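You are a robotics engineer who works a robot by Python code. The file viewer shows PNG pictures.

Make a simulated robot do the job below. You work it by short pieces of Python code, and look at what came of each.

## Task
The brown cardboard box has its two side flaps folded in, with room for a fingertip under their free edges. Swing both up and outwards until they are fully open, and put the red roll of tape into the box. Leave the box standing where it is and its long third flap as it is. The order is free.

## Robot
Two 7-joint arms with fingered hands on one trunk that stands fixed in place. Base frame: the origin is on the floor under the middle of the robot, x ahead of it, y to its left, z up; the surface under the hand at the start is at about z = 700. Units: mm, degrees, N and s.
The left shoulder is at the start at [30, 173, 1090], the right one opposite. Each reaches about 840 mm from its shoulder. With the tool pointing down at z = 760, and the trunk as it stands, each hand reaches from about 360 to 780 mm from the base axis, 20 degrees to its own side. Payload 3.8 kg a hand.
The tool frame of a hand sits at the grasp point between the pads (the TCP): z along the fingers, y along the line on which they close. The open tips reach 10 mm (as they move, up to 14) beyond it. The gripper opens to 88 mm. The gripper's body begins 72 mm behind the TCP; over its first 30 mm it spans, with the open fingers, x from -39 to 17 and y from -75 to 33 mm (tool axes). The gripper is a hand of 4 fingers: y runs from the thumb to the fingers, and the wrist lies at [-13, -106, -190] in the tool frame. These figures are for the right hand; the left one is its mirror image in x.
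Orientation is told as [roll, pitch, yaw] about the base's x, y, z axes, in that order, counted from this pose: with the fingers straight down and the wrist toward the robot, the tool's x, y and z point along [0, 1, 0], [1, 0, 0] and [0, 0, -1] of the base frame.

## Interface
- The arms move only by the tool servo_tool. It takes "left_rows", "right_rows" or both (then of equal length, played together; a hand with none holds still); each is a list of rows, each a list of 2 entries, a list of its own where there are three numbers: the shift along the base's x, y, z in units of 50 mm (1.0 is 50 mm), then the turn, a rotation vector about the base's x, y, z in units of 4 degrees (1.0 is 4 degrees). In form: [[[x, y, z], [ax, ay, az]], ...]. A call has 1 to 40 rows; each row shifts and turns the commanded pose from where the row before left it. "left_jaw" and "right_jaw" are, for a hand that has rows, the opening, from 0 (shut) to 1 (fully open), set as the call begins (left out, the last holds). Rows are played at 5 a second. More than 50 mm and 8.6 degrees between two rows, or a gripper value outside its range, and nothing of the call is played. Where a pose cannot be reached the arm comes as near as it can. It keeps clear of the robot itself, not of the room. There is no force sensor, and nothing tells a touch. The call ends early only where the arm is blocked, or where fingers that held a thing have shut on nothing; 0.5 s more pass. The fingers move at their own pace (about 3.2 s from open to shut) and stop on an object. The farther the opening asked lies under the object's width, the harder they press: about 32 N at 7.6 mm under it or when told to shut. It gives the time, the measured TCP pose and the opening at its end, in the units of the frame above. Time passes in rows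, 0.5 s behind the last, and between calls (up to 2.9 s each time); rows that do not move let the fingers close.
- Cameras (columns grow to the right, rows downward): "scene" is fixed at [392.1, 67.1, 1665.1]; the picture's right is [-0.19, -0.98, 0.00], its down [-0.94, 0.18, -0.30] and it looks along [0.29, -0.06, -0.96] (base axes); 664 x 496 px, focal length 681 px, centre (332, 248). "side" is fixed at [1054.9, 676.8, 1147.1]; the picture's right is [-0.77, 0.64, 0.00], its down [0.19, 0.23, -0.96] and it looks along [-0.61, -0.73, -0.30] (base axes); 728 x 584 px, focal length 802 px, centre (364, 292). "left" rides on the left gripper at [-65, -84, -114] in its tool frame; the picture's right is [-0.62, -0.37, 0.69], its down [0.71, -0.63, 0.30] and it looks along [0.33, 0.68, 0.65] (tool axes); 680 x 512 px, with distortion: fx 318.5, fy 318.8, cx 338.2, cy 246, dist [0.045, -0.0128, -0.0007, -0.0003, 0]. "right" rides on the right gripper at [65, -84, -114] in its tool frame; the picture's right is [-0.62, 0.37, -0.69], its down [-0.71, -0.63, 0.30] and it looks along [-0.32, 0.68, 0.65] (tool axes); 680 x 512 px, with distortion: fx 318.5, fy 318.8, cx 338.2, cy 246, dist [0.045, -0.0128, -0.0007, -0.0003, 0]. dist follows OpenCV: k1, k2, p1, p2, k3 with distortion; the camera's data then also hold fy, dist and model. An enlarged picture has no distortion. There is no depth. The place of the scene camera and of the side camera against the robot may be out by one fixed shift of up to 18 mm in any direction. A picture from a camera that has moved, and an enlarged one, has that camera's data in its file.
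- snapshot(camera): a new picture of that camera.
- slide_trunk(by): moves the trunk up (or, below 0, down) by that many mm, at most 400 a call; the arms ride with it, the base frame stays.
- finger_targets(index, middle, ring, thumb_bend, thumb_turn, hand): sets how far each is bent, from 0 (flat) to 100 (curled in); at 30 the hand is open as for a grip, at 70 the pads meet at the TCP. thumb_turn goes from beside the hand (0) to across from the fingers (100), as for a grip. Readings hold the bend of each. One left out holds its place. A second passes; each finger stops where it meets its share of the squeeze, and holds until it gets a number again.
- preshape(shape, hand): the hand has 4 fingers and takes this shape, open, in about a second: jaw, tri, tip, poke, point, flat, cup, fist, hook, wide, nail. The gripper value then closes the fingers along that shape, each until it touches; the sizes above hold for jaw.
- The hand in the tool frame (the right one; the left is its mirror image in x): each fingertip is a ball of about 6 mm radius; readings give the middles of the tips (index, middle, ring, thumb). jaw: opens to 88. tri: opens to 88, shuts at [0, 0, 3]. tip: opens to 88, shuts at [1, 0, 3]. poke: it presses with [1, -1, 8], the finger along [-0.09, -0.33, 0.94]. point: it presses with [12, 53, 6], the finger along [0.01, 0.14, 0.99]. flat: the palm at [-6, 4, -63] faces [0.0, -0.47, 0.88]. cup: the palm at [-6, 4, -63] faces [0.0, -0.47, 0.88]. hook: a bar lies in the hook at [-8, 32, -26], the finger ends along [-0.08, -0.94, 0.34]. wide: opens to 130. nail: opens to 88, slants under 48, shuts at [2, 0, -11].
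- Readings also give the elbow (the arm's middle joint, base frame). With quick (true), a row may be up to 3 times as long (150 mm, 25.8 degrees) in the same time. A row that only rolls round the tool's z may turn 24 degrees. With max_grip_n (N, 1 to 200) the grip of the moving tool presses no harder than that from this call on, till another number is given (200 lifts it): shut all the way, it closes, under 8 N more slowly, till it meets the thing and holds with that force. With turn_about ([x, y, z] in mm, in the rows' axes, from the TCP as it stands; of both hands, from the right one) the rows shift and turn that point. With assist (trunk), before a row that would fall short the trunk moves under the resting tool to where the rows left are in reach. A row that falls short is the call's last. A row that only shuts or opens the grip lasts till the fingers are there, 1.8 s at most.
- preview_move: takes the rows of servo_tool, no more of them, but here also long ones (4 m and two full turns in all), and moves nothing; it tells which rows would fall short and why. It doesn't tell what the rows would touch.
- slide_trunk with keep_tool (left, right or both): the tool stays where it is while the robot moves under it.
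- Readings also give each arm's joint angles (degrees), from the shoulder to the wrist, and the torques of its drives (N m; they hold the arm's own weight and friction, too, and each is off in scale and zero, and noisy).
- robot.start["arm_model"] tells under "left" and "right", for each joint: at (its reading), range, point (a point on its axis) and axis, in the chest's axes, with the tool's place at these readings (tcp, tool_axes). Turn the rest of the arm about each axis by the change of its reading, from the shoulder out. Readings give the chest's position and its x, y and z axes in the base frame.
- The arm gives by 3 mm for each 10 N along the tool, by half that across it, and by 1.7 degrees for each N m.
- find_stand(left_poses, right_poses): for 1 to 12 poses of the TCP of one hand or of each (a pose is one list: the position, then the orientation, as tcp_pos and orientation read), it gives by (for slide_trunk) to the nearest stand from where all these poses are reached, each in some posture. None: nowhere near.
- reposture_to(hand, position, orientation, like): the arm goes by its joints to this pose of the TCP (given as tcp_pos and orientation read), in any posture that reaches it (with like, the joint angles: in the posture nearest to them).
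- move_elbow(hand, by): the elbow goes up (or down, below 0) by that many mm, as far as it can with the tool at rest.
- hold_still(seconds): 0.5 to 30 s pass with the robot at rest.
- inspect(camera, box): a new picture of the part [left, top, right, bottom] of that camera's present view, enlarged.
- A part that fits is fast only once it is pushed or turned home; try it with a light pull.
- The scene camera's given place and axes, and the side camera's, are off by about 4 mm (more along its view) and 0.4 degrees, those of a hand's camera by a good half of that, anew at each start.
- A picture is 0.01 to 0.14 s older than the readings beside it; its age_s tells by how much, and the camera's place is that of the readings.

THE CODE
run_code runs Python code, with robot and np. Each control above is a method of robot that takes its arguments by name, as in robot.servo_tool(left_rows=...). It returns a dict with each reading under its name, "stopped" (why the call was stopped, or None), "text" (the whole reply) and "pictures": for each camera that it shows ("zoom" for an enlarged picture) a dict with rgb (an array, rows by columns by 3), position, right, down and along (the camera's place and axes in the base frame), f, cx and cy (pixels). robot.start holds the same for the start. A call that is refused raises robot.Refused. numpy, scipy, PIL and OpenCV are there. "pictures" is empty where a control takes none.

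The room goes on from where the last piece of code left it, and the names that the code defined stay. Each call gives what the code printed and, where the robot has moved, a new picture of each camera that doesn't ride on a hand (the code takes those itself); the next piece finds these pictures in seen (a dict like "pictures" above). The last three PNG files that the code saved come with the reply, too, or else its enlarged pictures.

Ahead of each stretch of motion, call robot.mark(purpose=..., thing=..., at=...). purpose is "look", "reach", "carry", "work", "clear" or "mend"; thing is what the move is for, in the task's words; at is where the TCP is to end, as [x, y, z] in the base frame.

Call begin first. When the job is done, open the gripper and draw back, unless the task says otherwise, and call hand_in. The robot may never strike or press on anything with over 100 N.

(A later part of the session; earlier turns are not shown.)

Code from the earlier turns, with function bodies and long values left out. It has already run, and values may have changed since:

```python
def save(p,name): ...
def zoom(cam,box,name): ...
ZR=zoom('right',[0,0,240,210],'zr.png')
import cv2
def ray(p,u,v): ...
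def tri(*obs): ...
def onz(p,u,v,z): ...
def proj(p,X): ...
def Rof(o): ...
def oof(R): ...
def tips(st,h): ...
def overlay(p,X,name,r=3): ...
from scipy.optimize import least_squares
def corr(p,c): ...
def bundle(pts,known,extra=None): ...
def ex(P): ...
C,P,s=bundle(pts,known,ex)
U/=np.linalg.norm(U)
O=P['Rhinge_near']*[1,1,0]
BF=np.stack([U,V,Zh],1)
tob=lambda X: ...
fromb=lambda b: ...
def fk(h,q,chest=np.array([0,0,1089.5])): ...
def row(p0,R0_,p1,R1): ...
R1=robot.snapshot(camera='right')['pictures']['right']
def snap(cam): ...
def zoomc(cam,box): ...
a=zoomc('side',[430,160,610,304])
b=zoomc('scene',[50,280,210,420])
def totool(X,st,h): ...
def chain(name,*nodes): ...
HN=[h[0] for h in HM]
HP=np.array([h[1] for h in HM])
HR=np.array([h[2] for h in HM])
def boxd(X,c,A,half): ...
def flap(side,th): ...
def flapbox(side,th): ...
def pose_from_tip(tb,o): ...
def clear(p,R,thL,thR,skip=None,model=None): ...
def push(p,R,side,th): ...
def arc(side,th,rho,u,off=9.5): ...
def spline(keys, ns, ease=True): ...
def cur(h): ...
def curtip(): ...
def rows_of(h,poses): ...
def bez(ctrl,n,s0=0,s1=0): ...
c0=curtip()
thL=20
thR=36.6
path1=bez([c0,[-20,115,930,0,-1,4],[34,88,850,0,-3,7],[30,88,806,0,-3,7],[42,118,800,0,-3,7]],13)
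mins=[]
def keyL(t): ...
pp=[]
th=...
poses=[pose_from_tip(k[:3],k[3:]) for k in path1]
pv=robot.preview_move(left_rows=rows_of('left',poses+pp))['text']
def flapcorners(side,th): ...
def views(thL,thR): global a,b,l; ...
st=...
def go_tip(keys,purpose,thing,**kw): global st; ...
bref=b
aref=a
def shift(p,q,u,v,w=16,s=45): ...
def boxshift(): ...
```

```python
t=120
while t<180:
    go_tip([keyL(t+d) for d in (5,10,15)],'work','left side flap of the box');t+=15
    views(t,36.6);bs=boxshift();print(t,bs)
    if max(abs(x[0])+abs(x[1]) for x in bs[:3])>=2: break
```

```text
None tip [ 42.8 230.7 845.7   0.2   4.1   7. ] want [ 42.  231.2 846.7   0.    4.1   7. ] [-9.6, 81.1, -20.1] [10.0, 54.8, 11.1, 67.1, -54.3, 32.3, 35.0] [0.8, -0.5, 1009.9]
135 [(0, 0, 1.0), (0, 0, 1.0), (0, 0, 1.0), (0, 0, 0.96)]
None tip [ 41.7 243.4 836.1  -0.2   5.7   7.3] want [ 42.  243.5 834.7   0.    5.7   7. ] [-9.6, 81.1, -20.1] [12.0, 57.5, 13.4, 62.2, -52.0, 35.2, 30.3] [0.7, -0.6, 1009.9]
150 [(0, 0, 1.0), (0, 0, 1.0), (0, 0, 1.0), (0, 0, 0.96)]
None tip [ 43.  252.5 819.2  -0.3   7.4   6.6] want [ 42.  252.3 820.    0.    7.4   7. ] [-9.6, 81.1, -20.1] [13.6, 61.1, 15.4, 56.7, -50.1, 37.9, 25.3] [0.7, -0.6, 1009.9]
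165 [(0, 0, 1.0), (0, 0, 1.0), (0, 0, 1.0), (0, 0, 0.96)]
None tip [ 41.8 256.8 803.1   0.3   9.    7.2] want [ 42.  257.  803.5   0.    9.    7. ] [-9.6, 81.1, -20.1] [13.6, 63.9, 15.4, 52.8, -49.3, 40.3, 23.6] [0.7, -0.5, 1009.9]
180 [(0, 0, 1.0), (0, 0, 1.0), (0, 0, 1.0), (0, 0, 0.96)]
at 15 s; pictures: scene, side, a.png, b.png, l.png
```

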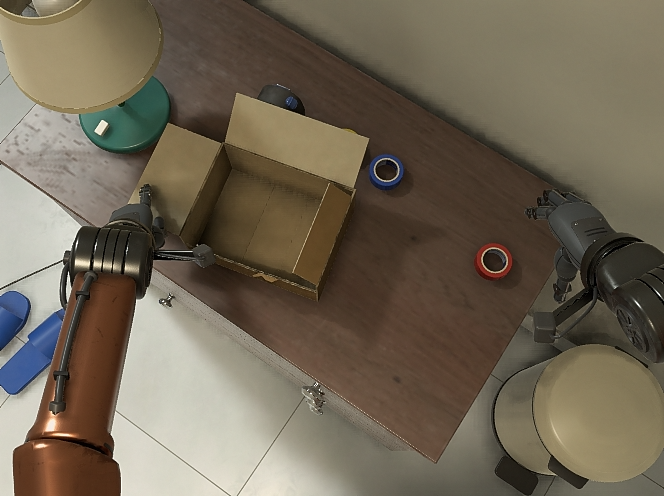

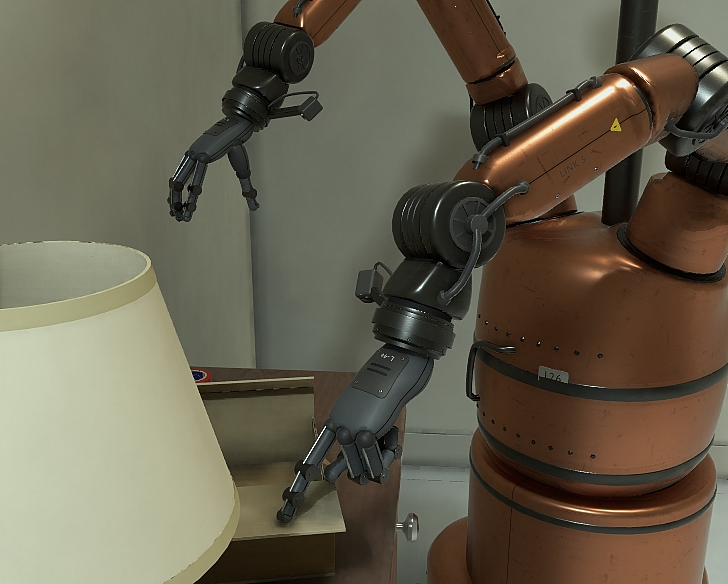

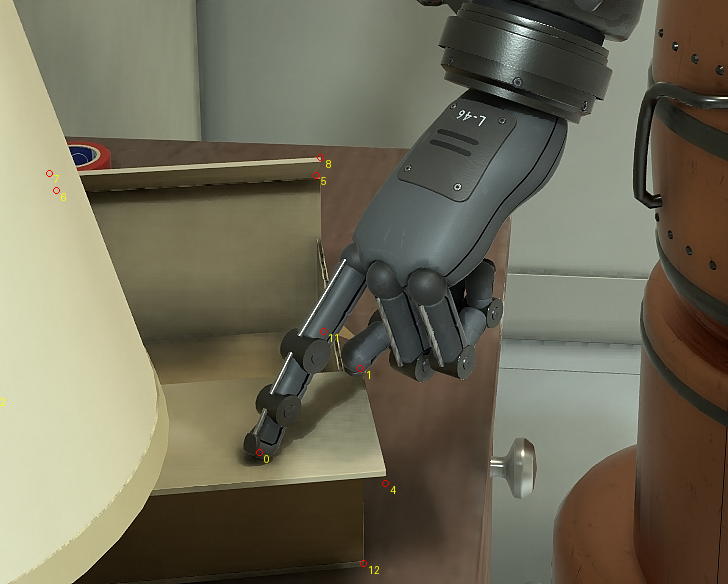

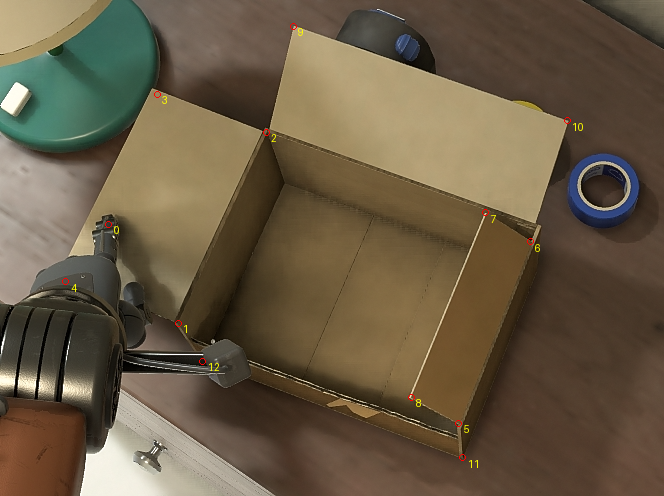

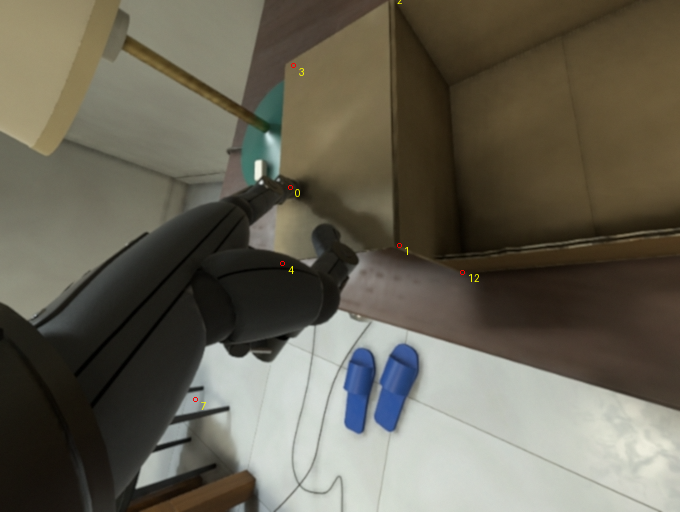

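```python
def keyL2(t):
    f=lambda ys:np.interp(t,[180,200,220,250],ys)
    return np.r_[arc('L',t,f([65,66,67,67]),f([42,36,30,26])),f([0,-4,-8,-12]),f([9,9,8,5]),f([7,-3,-12,-24])]
th=179;pp=[]
for t in np.arange(182,252,2):
    k=keyL2(t);p,R=pose_from_tip(k[:3],k[3:]);o=push(p,R,'L',th);th=o[0]
    if t%10==0:
        pp.append((p,R));m=np.array([n!='index' for n in HN])
        print(t,k,o,clear(p,R,th,thR,model=([n for n in HN if n!='index'],HP[m],HR[m]))[:2])
print(robot.preview_move(left_rows=rows_of('left',pp))['text'])
```

```text
190 [ 39.  258.2 792.   -2.    9.    2. ] (190.5, 0.6, 'index', 0, 65.4) [(4.6, 'L', 'thumb'), (19.7, 'Lw', 'thumb')]
200 [ 36.  257.3 780.4  -4.    9.   -3. ] (200.5, 0.6, 'index', 0, 65.9) [(2.0, 'L', 'thumb'), (22.5, 'Lw', 'thumb')]
210 [ 33.  254.3 769.   -6.    8.5  -7.5] (210.0, 0.0, 'index', 0, 66.5) [(4.0, 'L', 'thumb'), (26.8, 'Lw', 'thumb')]
220 [ 30.  249.4 758.2  -8.    8.  -12. ] (220.0, 0.0, 'index', 0, 67.0) [(8.4, 'L', 'thumb'), (28.7, 'Lw', 'thumb')]
230 [ 28.7 242.3 748.8  -9.3   7.  -16. ] (230.0, 0.0, 'index', 0, 67.0) [(11.3, 'L', 'thumb'), (26.9, 'Lw', 'thumb')]
240 [ 27.3 233.7 740.7 -10.7   6.  -20. ] (240.0, 0.0, 'index', 0, 67.0) [(14.0, 'L', 'thumb'), (24.5, 'Lw', 'thumb')]
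250 [ 26.  223.8 734.3 -12.    5.  -24. ] (250.5, 0.6, 'index', 0, 66.9) [(16.4, 'L', 'thumb'), (22.0, 'Lw', 'thumb')]
every row is in reach
left fingertips at the last pose, as now bent (base frame): [[742.0, 225.0, 735.0], [674.0, 280.0, 766.0], [677.0, 294.0, 767.0], [690.0, 243.0, 742.0]]
at 15 s; pictures: scene, side
```

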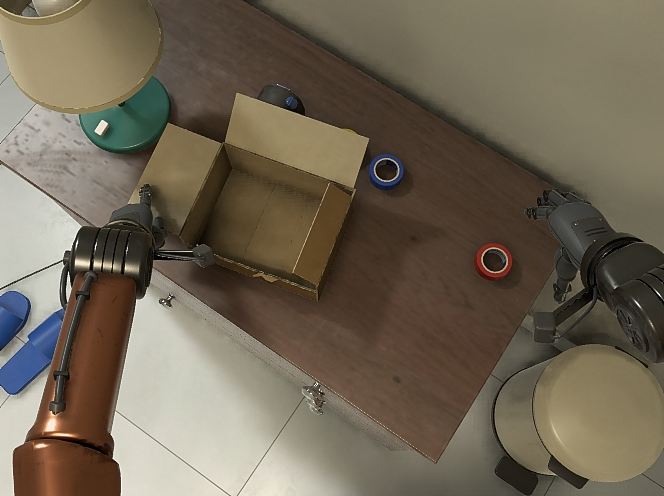

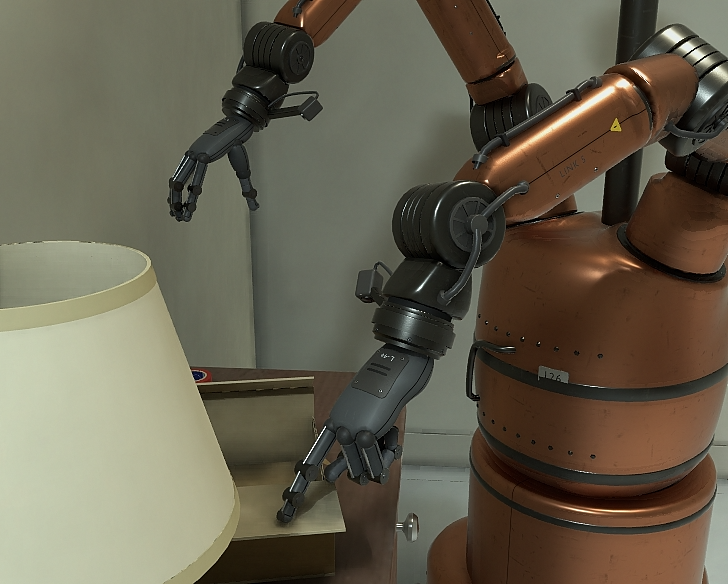

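```python
def keyL2(t):
    f=lambda ys:np.interp(t,[180,195,220,250],ys)
    return np.r_[arc('L',t,f([65,67,68,68]),f([42,37,31,26])),f([0,-5,-9,-12]),f([9,11,9,5]),f([7,-3,-14,-24])]
go_tip([keyL2(x) for x in (184,188,192)],'work','left side flap of the box');t=192
views(t,36.6);print(boxshift(),shift(aref,a,150,168,10,30),shift(aref,a,362,563,10,30))
```

```text
None tip [ 36.2 260.1 788.8  -3.8  10.6  -0.8] want [ 38.  259.1 789.4  -4.   10.6  -1. ] [-9.6, 81.1, -20.1] [19.9, 67.8, 24.3, 46.3, -44.0, 43.8, 6.0] [0.8, -0.6, 1009.9]
[(0, 0, 1.0), (0, 0, 1.0), (0, 0, 1.0), (0, 0, 0.96)] (-16, 1, 1.0) (0, 0, 0.63)
at 16 s; pictures: scene, side, a.png, b.png, l.png
```

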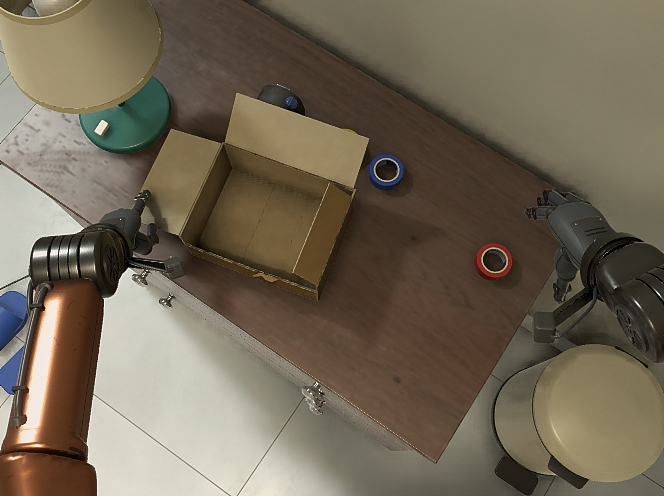

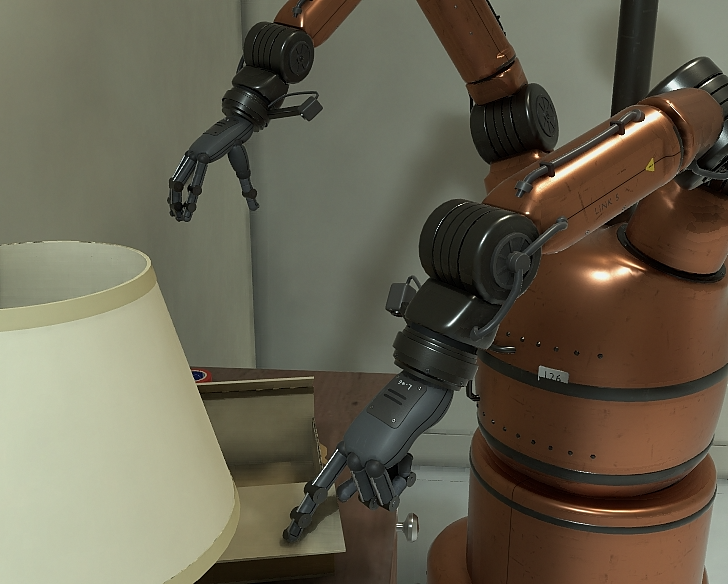

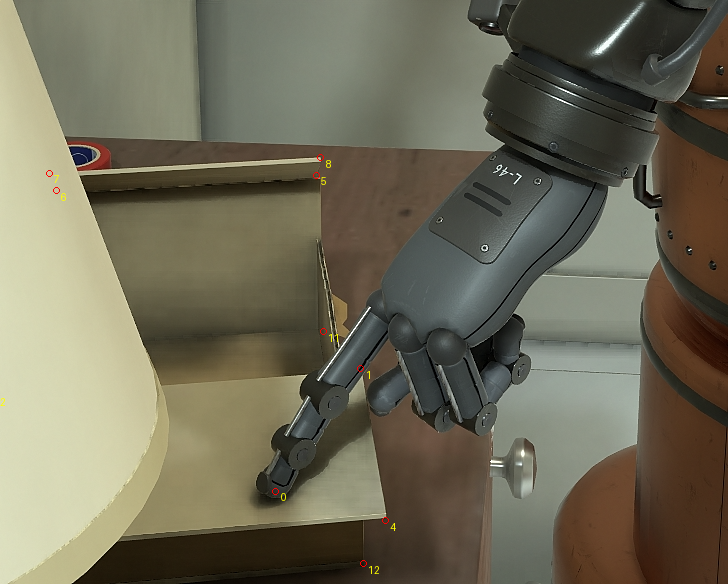

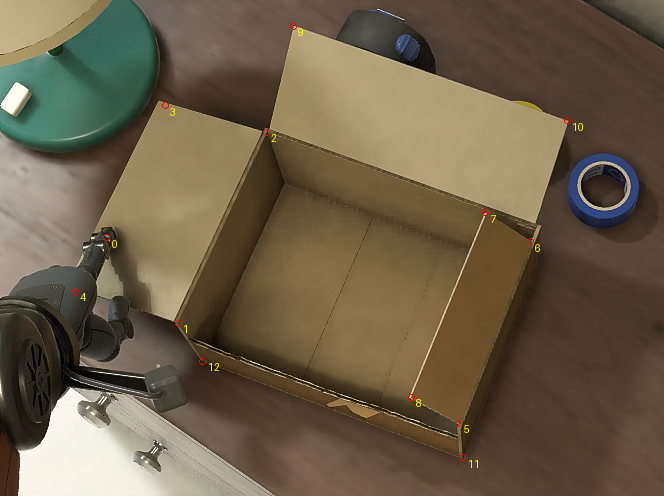

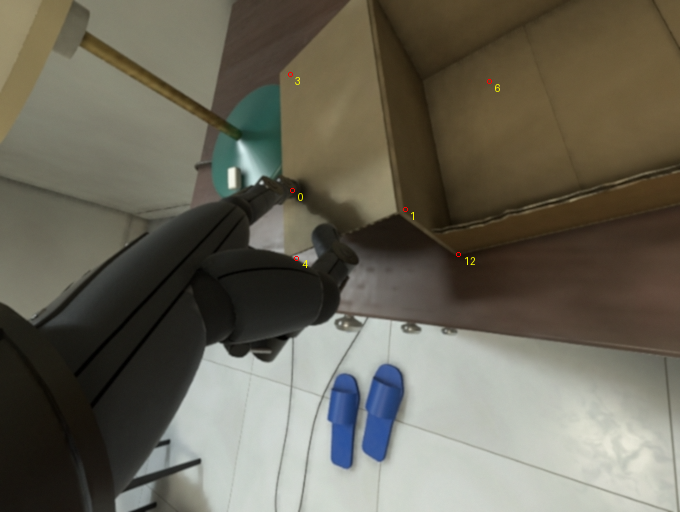

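```python
while t<228:
    go_tip([keyL2(t+d) for d in (4,8,12)],'work','left side flap of the box');t+=12
    views(t,36.6);bs=boxshift();print(t,bs,shift(aref,a,316,162,10,30))
    if max(abs(x[0])+abs(x[1]) for x in bs[:3])>=1: break
```

```text
None tip [ 35.7 256.4 775.6  -6.5  10.2  -7.2] want [ 34.8 257.4 775.3  -6.4  10.3  -7. ] [-9.6, 81.1, -20.1] [23.0, 71.5, 29.6, 41.4, -41.1, 45.9, -5.9] [0.6, -0.5, 1009.9]
204 [(0, 0, 1.0), (0, 0, 1.0), (0, 0, 1.0), (0, 0, 0.96)] (0, 0, 0.93)
None tip [ 32.3 253.9 762.5  -8.4   9.3 -12.1] want [ 32.  252.5 761.8  -8.4   9.3 -12.2] [-0.7, 86.7, -28.0] [25.3, 74.4, 33.3, 38.4, -39.0, 47.2, -15.0] [0.7, -0.5, 1009.8]
216 [(-1, -5, 0.93), (10, -45, 0.94), (24, -42, 0.75), (39, 40, 0.41)] (-24, 15, 0.5)
at 19 s; pictures: scene, side, a.png, b.png, l.png
```

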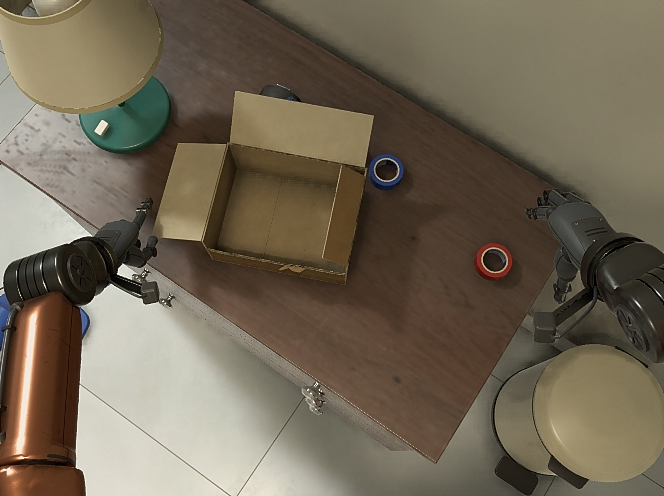

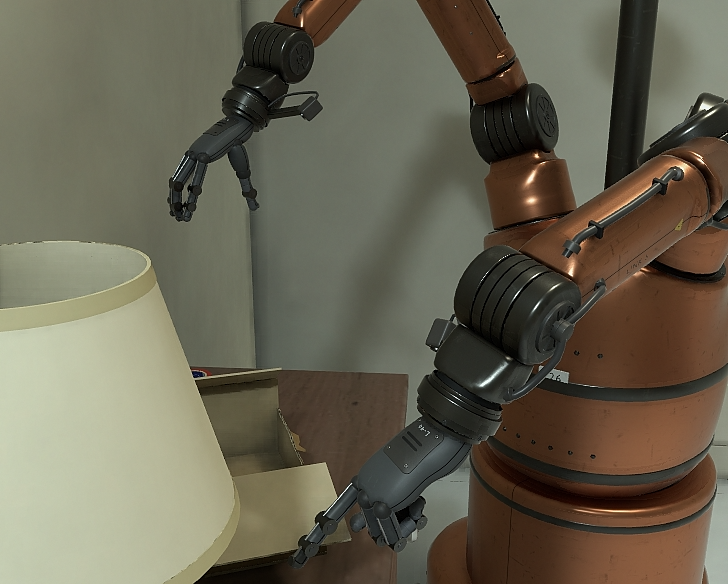

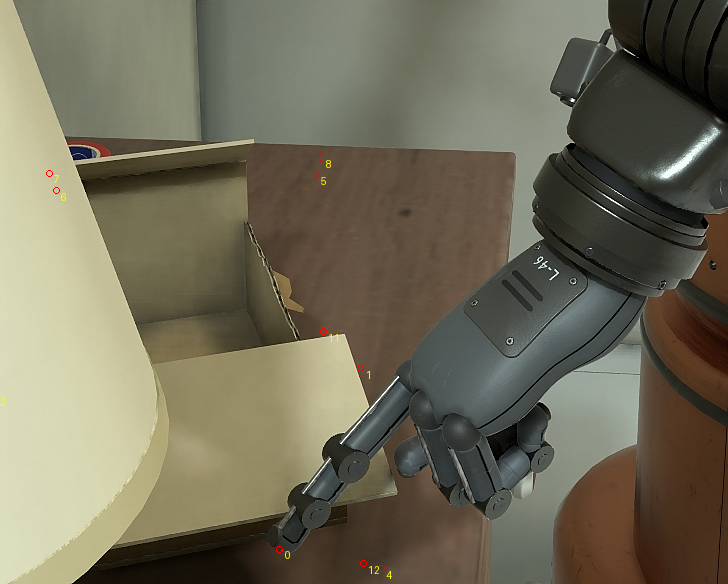

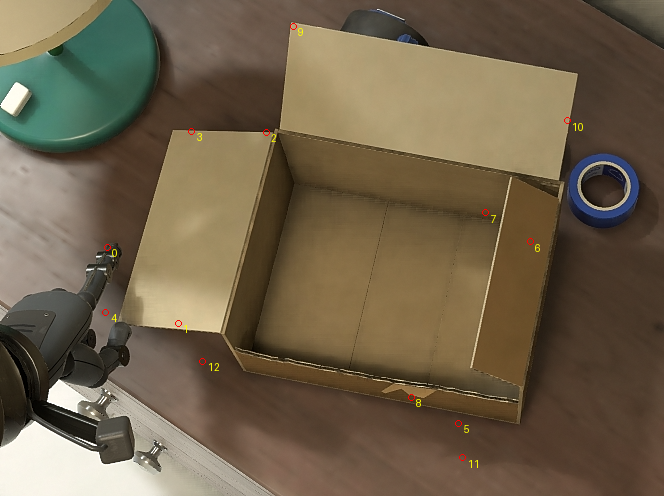

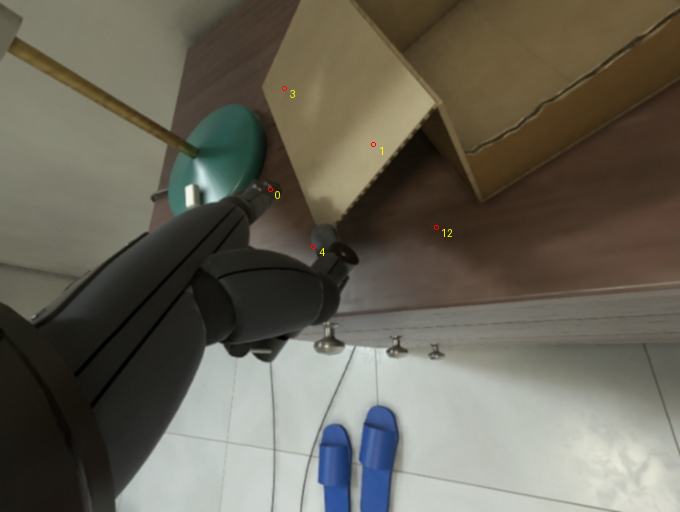

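```python
print(st['text'])
b1=zoomc('scene',[145,80,385,295]);save(b1,'b1.png')
rr=snap('right');overlay(rr,[P['blue'],P['red']],'r.png')
ll=snap('left');save(ll,'l.png')
```

```text
clock: 19.2
left_tcp_pos: [682.9, 270.9, 754.0]
left_orientation: [-8.4, 9.3, -12.1]
left_grip_width: 47.1
left_shape: fingers
left_bend: [0.0, 100.0, 100.0, 99.0, 87.0]
left_fingertips: [[-0.7, 86.7, -28.0], [7.8, -6.4, -48.1], [21.2, -8.9, -52.1], [-15.1, 26.6, -23.1]]
left_joint angles: [25.3, 74.4, 33.3, 38.4, -39.0, 47.2, -15.0]
left_joint torques: [-5.67, -12.73, 3.15, -2.9, 0.26, -0.39, -0.03]
left_elbow: [325.7, 304.7, 1020.9]
right_tcp_pos: [557.4, -205.7, 934.3]
right_orientation: [0.0, 0.0, 0.0]
right_grip_width: 88.2
right_shape: jaw
right_bend: [30.0, 30.0, 30.0, 30.0, 97.0]
right_fingertips: [[5.2, 48.7, 1.9], [-8.8, 50.5, 3.2], [-23.3, 49.6, -0.3], [0.1, -49.7, 0.1]]
right_joint angles: [-15.5, 25.4, -20.4, 103.9, -28.2, 15.5, 17.9]
right_joint torques: [-3.3, -8.73, 1.72, -5.34, 0.0, -0.48, 0.02]
right_elbow: [194.6, -236.4, 1278.6]
left joints allow a turn about the tool's z of: [10.0, -60.0]
trunk travel left (down, up): [-16.0, 574.0]
chest position: [0.7, -0.5, 1009.8]
chest axes: [[1.0, -0.0001, -0.0003], [0.0001, 1.0, -0.0001], [0.0003, 0.0001, 1.0]]
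at 19 s; pictures: b1.png, r.png, l.png
```

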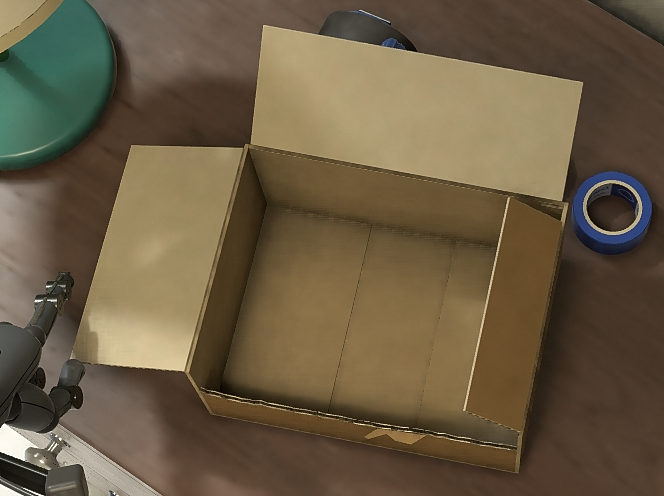

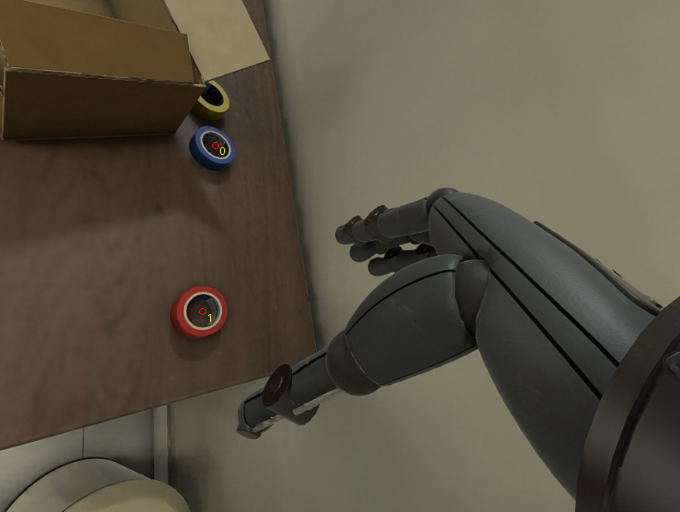

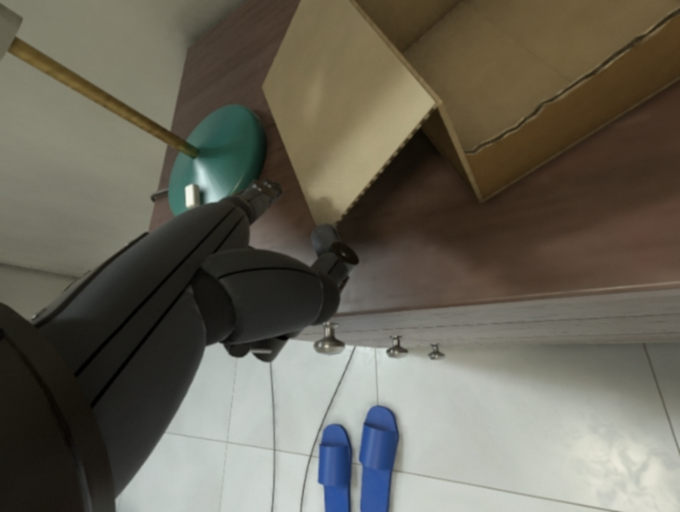

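```python
O0=O.copy();BF0=BF.copy();yaw0=np.degrees(np.arctan2(U[1],U[0]))
PB={k:(P[k]-O0)@BF0 for k in P}
def frame(x):
    c,s_=np.cos(np.radians(x[2])),np.sin(np.radians(x[2]));return np.array([x[0],x[1],0]),np.array([[c,-s_,0],[s_,c,0],[0,0,1]])
def fitbox(obs):
    def res(x):
        o,B=frame(x);return np.concatenate([(proj(p,o+B@PB[k])[0]-[u,v])/p['f']*np.linalg.norm(o+B@PB[k]-p['position']) for k,p,u,v in obs])
    s=least_squares(res,[O0[0],O0[1],yaw0]);o,B=frame(s.x);cc=np.array([71,96,0])
    print('res',s.fun,'\norigin',s.x,'turn',s.x[2]-yaw0,'centre shift',o+B@cc-(O0+BF0@cc));return o,B
O,BF=fitbox([('long_L',b1,263,25),('long_R',b1,583,82),('Rwalltop_far',b1,568,203),('Rbot_near',b1,518,473),('Lbot_near',b1,211,414),('Lbot_near',ll,482,202),('long_R',rr,270,60),('Rwalltop_far',rr,205,86),('Rfree_far',rr,187,33),('Rfree_far',b1,510,197),('Rfree_near',b1,466,411)])
for X,e in (tri((b1,131,146),(ll,262,88)),tri((b1,70,358),(a,397,493)),tri((b1,188,372),(a,345,334),(ll,436,104)),tri((b1,583,82),(rr,270,60)),tri((b1,510,197),(rr,187,33))):
    print(X,tob(X),e)
print('tips',tob(tips(st,'left')))
print('yellow',tri((corr(ZR,C),495,309),(corr(R1,C),211,95)),onz(corr(R1,C),211,95,720.5),onz(corr(ZR,C),495,309,720.5))
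for c in ([0,0,0],[143,0,0],[143,193,0],[0,193,0]): print(c,'needs',(O0+BF0@c-fromb(c))@BF)
```

```text
res [-0.5 -0.3 -0.7  0.3 -0.5  0.1 -0.5 -0.3  0.3 -0.6  0.8 -1.8 -1.2 -0.9
 -0.   0.8 -0.9  2.  -0.3  0.1 -0.6 -0.8] 
origin [618.1   4.4 -22. ] turn 9.46674618247432 centre shift [  7.8 -24.4   0. ]
[850.5 203.2 764.3] [141.2 271.3 764.3] [1.1, 1.1]
[718.2 254.9 767.3] [ -0.9 269.8 767.3] [0.8, 0.8]
[688.6 185.4 792.9] [ -2.3 194.2 792.9] [1.8, 1.2, 2.4]
[803.8 -69.7 837.5] [200.    0.7 837.5] [0.2, 0.2]
[749.  -16.3 819.5] [129.2  29.7 819.5] [0.2, 0.2]
tips [[ 48.5 290.2 767.4]
 [-41.  286.1 800.9]
 [-45.4 299.4 803.2]
 [ -7.8 265.2 774.4]]
yellow (array([823.6, -37.3, 721.8]), [0.6, 0.6]) [825.2 -37.4 720.5] [824.6 -36.4 720.5]
[0, 0, 0] needs [-31.2  32.7   0. ]
[143, 0, 0] needs [-33.1   9.2   0. ]
[143, 193, 0] needs [-1.4  6.6  0. ]
[0, 193, 0] needs [ 0.6 30.1  0. ]
at 19 s; pictures: none, as the robot has not moved
```

```python
def curb(h): return np.r_[tob(st[h+'_tcp_pos']),st[h+'_orientation']]
def poses_of(keys): return [(fromb(k[:3]),Rof(k[3:])) for k in keys]
yb=np.degrees(np.arctan2(BF[1,0],BF[0,0]))
c=curb('left');print(c,yb)
path=bez([c,c+[-22,3,40,2,-2,0],[-50,230,835,0,0,yb],[-10,150,830,0,0,yb],[0,112,805,0,0,yb]],11)
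for k,(p,R) in zip(path,poses_of(path)): print(k,clear(p,R,201,38)[:2])
pv=robot.preview_move(left_rows=rows_of('left',poses_of(list(path)+[np.array([0,112,738,0,0,yb])])+[(O0+BF0@[0,112,738],Rof([0,0,yaw0]))]))['text'];print(pv)
if pv.startswith('every row') and min(clear(p,R,201,38)[0][0] for p,R in poses_of(path)[1:])>5:
    robot.mark(purpose='mend',thing='brown cardboard box',at=list(map(float,fromb(path[-1][:3]))))
    st=robot.servo_tool(left_rows=rows_of('left',poses_of(path)));print(st['stopped'],curb('left'),st['left_fingertips'])
    st=robot.preshape(shape='jaw',hand='left');print(st['stopped'],curb('left'),st['left_fingertips'],st['left_bend'])
def views(thL,thR,h='left'):
    global a,b,l
    X=np.r_[tips(st,h),flapcorners('L',thL),flapcorners('R',thR),fromb([PB[k] for k in ('long_L','long_R','Rbot_near','Lbot_near','nearwall_R','nearwall_L')])]
    a=zoomc('side',[170,300,500,584]);overlay(a,X,'a.png',2)
    b=zoomc('scene',[110,80,400,320]);overlay(b,X,'b.png',2)
    l=snap(h);overlay(l,X,'l.png',2)
views(201,38)
```

```text
[-39.6 271.4 754.   -8.4   9.3 -12.1] -21.97365025685036
[-41.9 271.5 758.4  -8.2   9.1 -12.1] [(3.8, 'L', 'index'), (59.8, 'table', 'index')]
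[-46.6 269.6 770.5  -7.3   8.2 -12.7] [(7.8, 'L', 'index'), (60.2, 'Lw', 'thumb')]
[-49.5 261.6 786.7  -5.9   6.6 -14.1] [(20.7, 'L', 'index'), (54.2, 'Lw', 'thumb')]
[-47.9 245.9 802.3  -4.1   4.7 -16.2] [(30.7, 'L', 'index'), (45.7, 'Lw', 'thumb')]
[-41.6 223.6 814.1  -2.5   2.9 -18.3] [(34.5, 'L', 'index'), (38.5, 'Lw', 'index')]
[-32.3 197.7 820.6  -1.3   1.5 -20.1] [(35.9, 'L', 'index'), (39.6, 'Lw', 'index')]
[-21.9 171.4 821.9  -0.5   0.6 -21.2] [(45.2, 'L', 'middle'), (48.6, 'Lw', 'middle')]
[-12.4 147.5 819.   -0.1   0.2 -21.7] [(48.8, 'L', 'ring'), (51.8, 'Lw', 'ring')]
[ -5.3 128.5 813.4  -0.    0.  -21.9] [(53.6, 'L', 'ring'), (55.7, 'Lw', 'ring')]
[ -1.2 116.3 807.6  -0.    0.  -22. ] [(58.2, 'L', 'ring'), (59.5, 'Lw', 'ring')]
[  0. 112. 805.   0.   0. -22.] [(54.9, 'R', 'thumb'), (60.0, 'L', 'ring')]
every row is in reach
left fingertips at the last pose, as now bent (base frame): [[732.0, 95.0, 766.0], [658.0, 151.0, 786.0], [663.0, 164.0, 790.0], [674.0, 115.0, 760.0]]
None [ -1.7 111.4 804.8  -0.1   0.4 -21.7] [[-9.9, 81.3, -19.5], [7.8, -6.4, -48.1], [21.2, -8.9, -52.1], [-15.1, 26.6, -23.1]]
None [ -1.7 111.7 805.1  -0.1   0.3 -21.7] [[-5.3, 51.3, 2.3], [9.2, 41.5, 3.7], [23.1, 44.2, 1.1], [-2.0, -45.4, 3.2]] [30.0, 37.0, 36.0, 35.0, 96.0]
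at 24 s; pictures: scene, side, a.png, b.png, l.png
```

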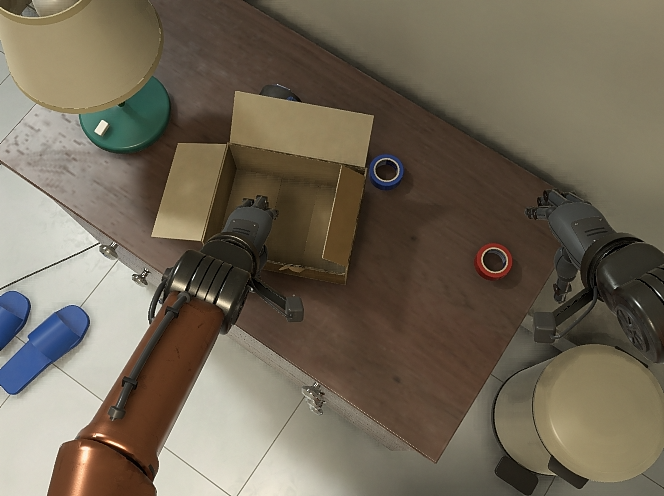

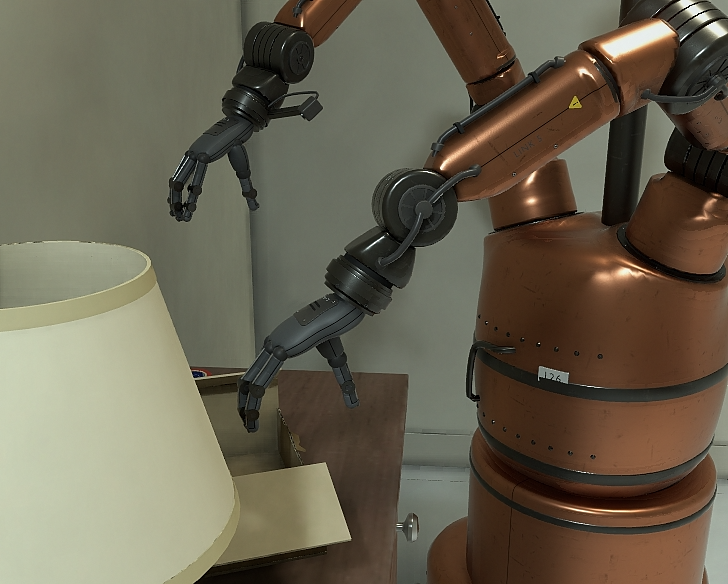

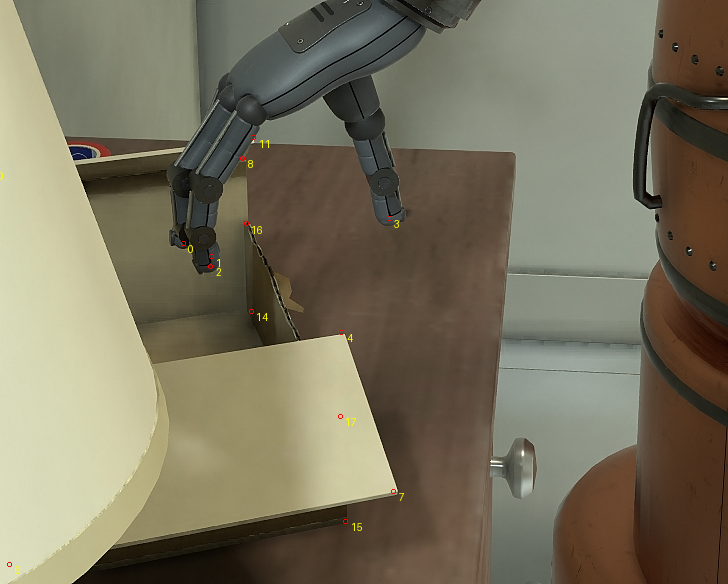

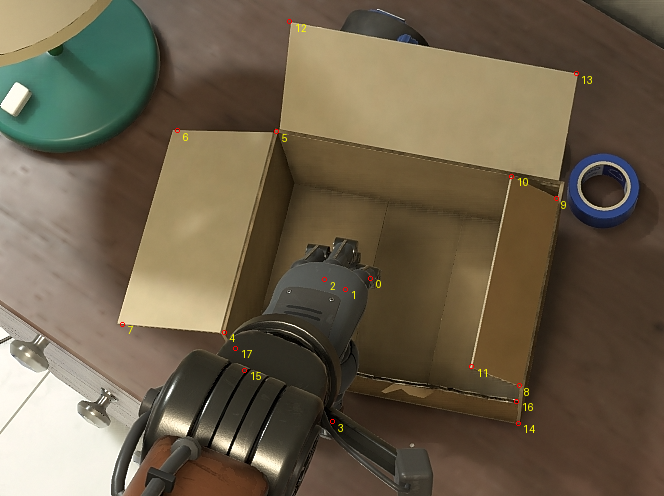

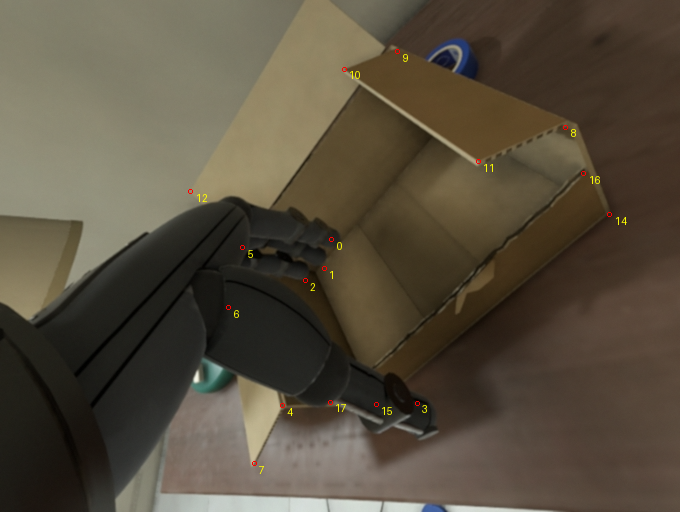

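```python
def go(h,keys,purpose,thing,**kw):
    global st
    poses=poses_of(keys)
    robot.mark(purpose=purpose,thing=thing,at=list(map(float,poses[-1][0])))
    st=robot.servo_tool(**{h+'_rows':rows_of(h,poses)},**kw)
    print(st['stopped'],curb(h),'want',np.array(keys[-1]),'w',st[h+'_grip_width'],st[h+'_joint angles'],st['chest position'])
Z0=[[0,0,0],[0,0,0]]
go('left',bez([curb('left'),[0,112,741,0,0,yb]],7),'mend','brown cardboard box',left_jaw=0.25,max_grip_n=15)
print(tob(tips(st,'left')))
if st['stopped'] is None:
    st=robot.servo_tool(left_rows=[Z0],left_jaw=0);print(st['stopped'],st['left_grip_width'],st['left_bend'],tob(tips(st,'left')))
views(201,38)
```

```text
None [  1.2 110.7 740.3  -0.1  -0.3 -22.4] want [  0. 112. 741.   0.   0. -22.] w 19.3 [9.6, 64.6, 14.1, 72.3, -54.0, 14.7, 13.6] [0.1, -0.2, 1010.3]
[[ 18.  105.6 735.8]
 [ 18.2 120.1 736.6]
 [ 20.  133.1 740. ]
 [-14.8 110.7 738.5]]
None 0.2 [70.0, 71.0, 71.0, 69.0, 100.0] [[  5.6 103.2 737. ]
 [  4.2 121.7 738.1]
 [  2.8 133.7 739.3]
 [ -5.3 108.7 737.5]]
at 27 s; pictures: scene, side, a.png, b.png, l.png
```

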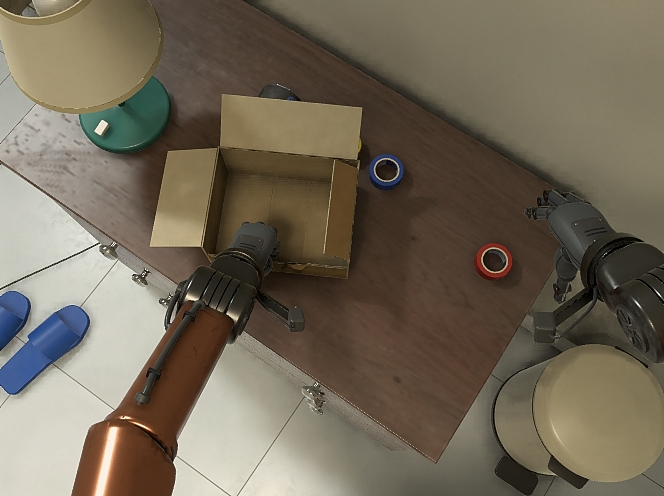

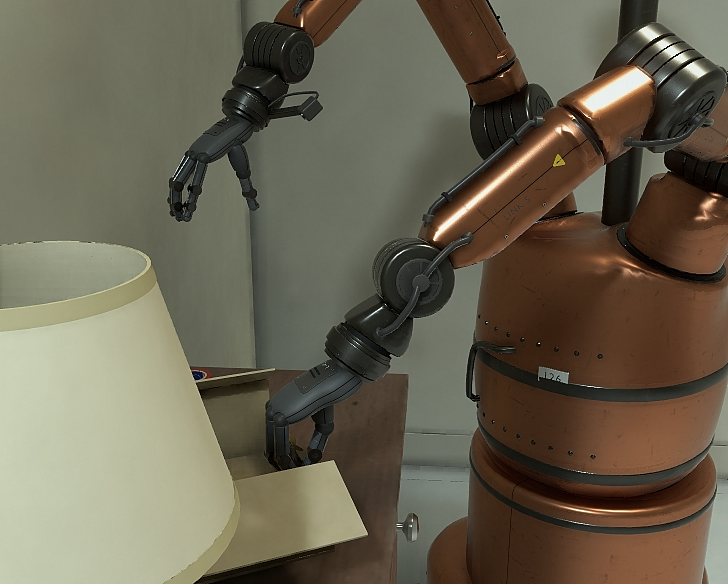

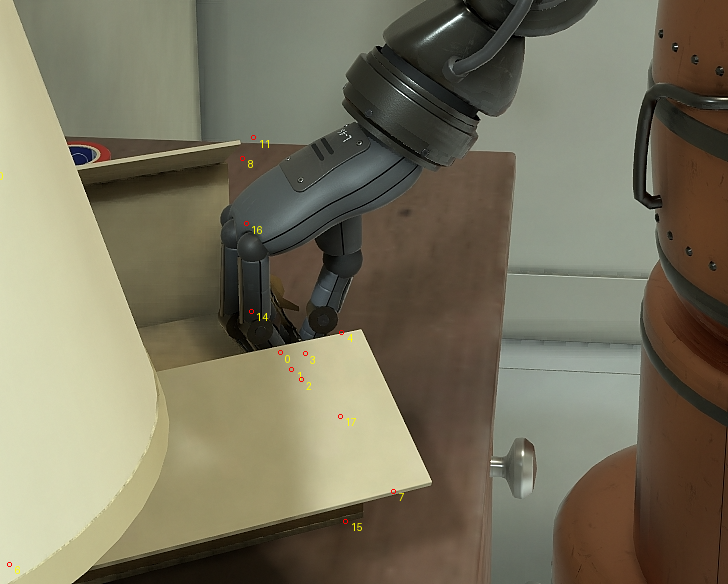

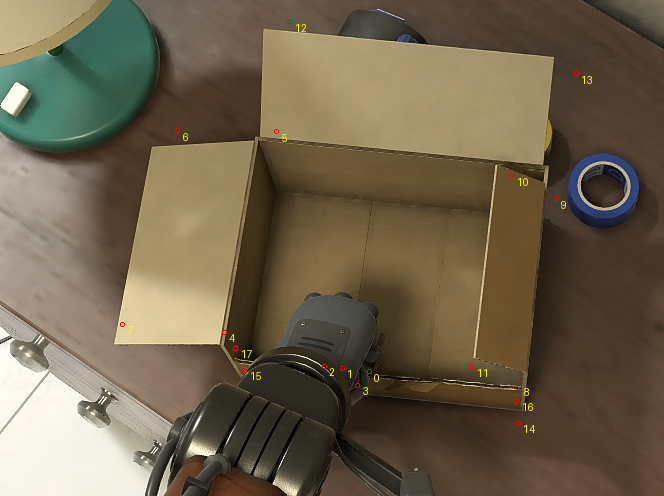

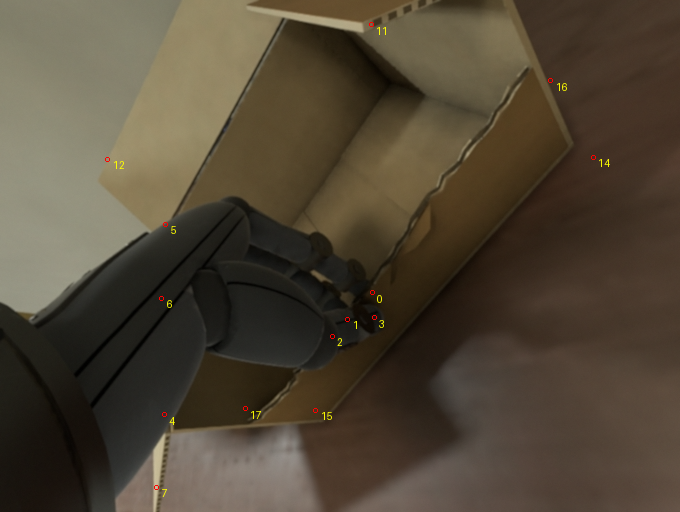

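```python
O,BF=fitbox([('long_L',b,264,29),('long_R',b,554,57),('Rwalltop_far',b,548,167),('Rbot_near',b,523,410),('Rbot_near',l,573,145),('Lbot_near',l,324,421),('long_L',l,98,180),('nearwall_R',l,527,68)])
p,R=cur('left');T=BF0@BF.T
pt=O0+T@(p-O);Rt=T@R
print(p,pt,oof(Rt))
O1,BF1=O.copy(),BF.copy()
O,BF=O0.copy(),BF0.copy()
keys=bez([curb('left'),np.r_[tob(pt),oof(Rt)]],8)
pv=robot.preview_move(left_rows=rows_of('left',poses_of(keys)))['text'];print(pv)
if pv.startswith('every row'):
    go('left',keys,'mend','brown cardboard box')
    views(201,37);print(boxshift())
```

```text
res [-0.6 -0.5 -0.4 -0.2  0.4 -1.   0.2 -0.3  1.  -0.2 -1.4 -0.4  0.1  0.3
  1.2  0.7] 
origin [627.   -0.5 -16.8] turn 14.635162964004653 centre shift [ 10.7 -20.5   0. ]
[660.7 106.7 740.1] [661.1 141.7 740.1] [ -0.1  -0.3 -37. ]
every row is in reach
left fingertips at the last pose, as now bent (base frame): [[660.0, 133.0, 738.0], [670.0, 148.0, 739.0], [677.0, 159.0, 740.0], [655.0, 145.0, 739.0]]
None [  0.6 113.2 740.2   0.1  -0.1 -37. ] want [  1.3 112.4 740.1  -0.1  -0.3 -37. ] w 0.2 [25.2, 70.6, 37.0, 65.2, -50.5, 28.3, -20.6] [0.1, -0.1, 1010.3]
[(-45, 2, 0.88), (-36, -32, 0.94), (-23, -29, 0.79), (5, -21, 0.87)]
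at 29 s; pictures: scene, side, a.png, b.png, l.png
```

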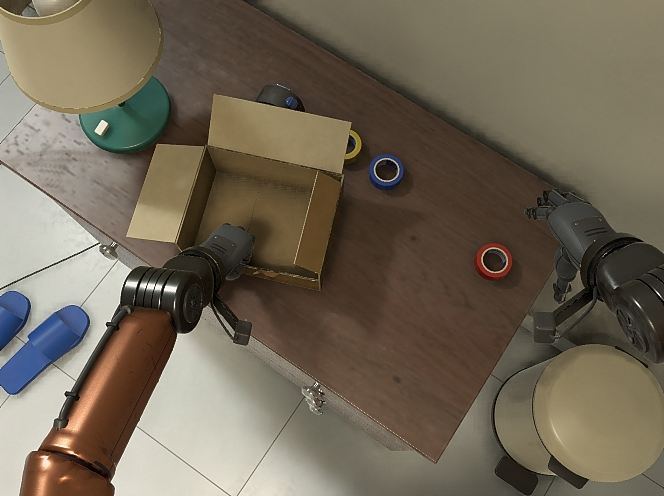

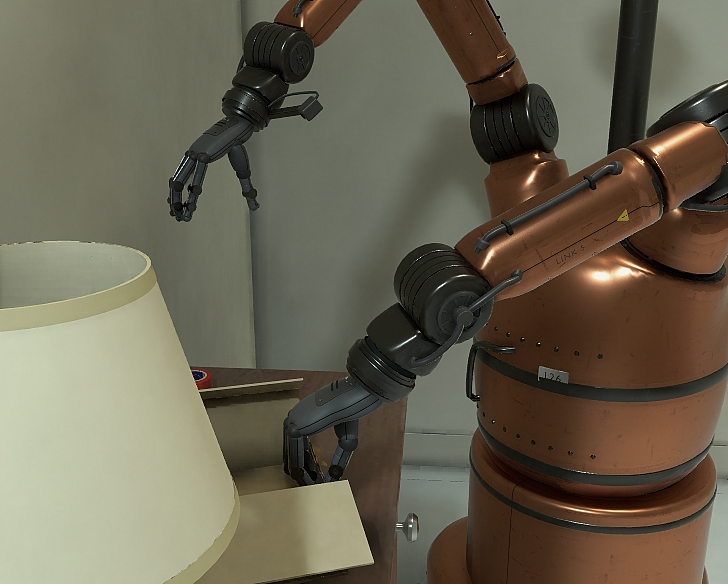

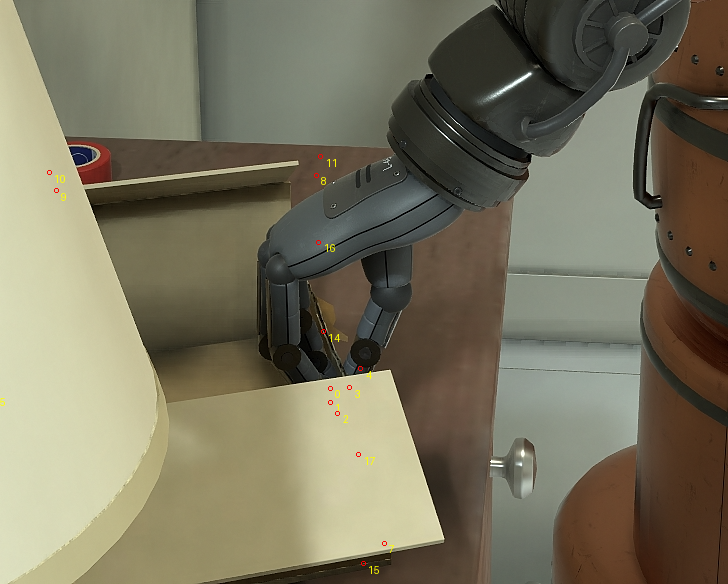

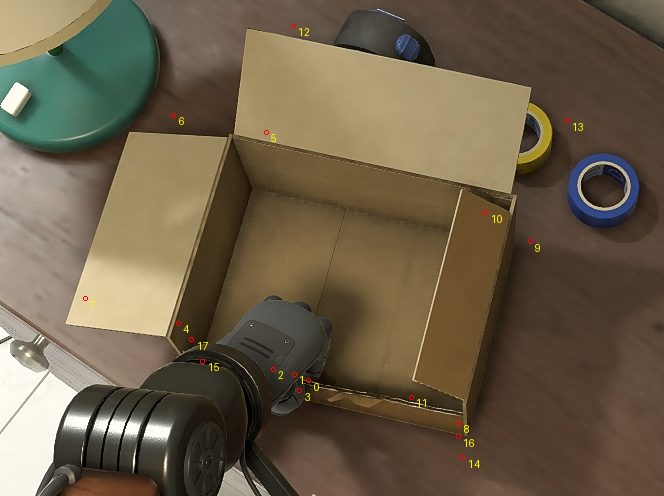

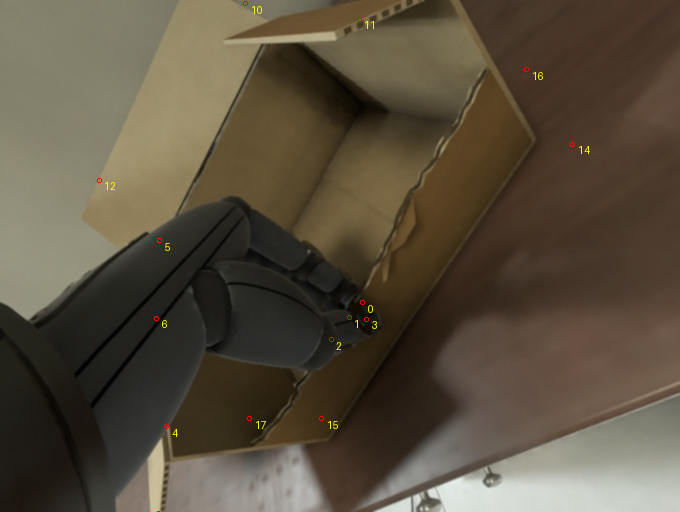

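```python
print(st['left_fingertips'],st['left_bend'])
O1,BF1=fitbox([('long_L',b,247,29),('long_R',b,532,88),('Rwalltop_far',b,517,197),('Rbot_near',b,468,435),('Rbot_near',l,536,139),('Lbot_near',l,328,439),('long_L',l,81,217),('nearwall_R',l,486,69)])
p,R=cur('left');T=BF0@BF1.T
pt=O0+T@(p-O1);Rt=T@R
print(p,pt,oof(Rt))
keys=bez([curb('left'),np.r_[tob(pt),oof(Rt)]],5)
pv=robot.preview_move(left_rows=rows_of('left',poses_of(keys)))['text'];print(pv)
if pv.startswith('every row'):
    go('left',keys,'mend','brown cardboard box')
    views(201,37);print(boxshift(),st['left_fingertips'],st['left_bend'])
```

```text
[[-1.5, 3.8, 2.8], [9.6, 3.6, 3.2], [23.3, 0.2, 0.5], [0.3, -5.2, 1.7]] [70.0, 71.0, 72.0, 69.0, 100.0]
res [-0.7 -0.5 -1.  -0.1 -0.5 -0.9 -0.4  0.5  0.7 -0.5  0.  -0.9  2.   0.
  0.6  0.5] 
origin [616.1  40.8 -23.6] turn 7.793029316174874 centre shift [7.6 8.9 0. ]
[660.9 142.7 740.2] [659.6 141.3 740.2] [  0.1  -0.1 -44.8]
every row is in reach
left fingertips at the last pose, as now bent (base frame): [[662.0, 137.0, 738.0], [669.0, 145.0, 738.0], [676.0, 157.0, 741.0], [656.0, 145.0, 739.0]]
None [  0.3 110.9 741.2   0.1  -0.1 -44.7] want [  0.2 111.3 740.2   0.1  -0.1 -44.8] w 0.2 [27.4, 73.8, 43.5, 61.3, -48.5, 34.9, -33.6] [-0.0, -0.2, 1010.3]
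[(26, 3, 0.97), (19, 20, 0.97), (12, 18, 0.9), (-3, 12, 0.87)] [[-6.0, 5.0, 3.4], [9.0, 2.7, 1.9], [24.2, 1.7, 0.0], [-0.8, -6.1, 1.7]] [70.0, 71.0, 71.0, 69.0, 100.0]
at 30 s; pictures: scene, side, a.png, b.png, l.png
```

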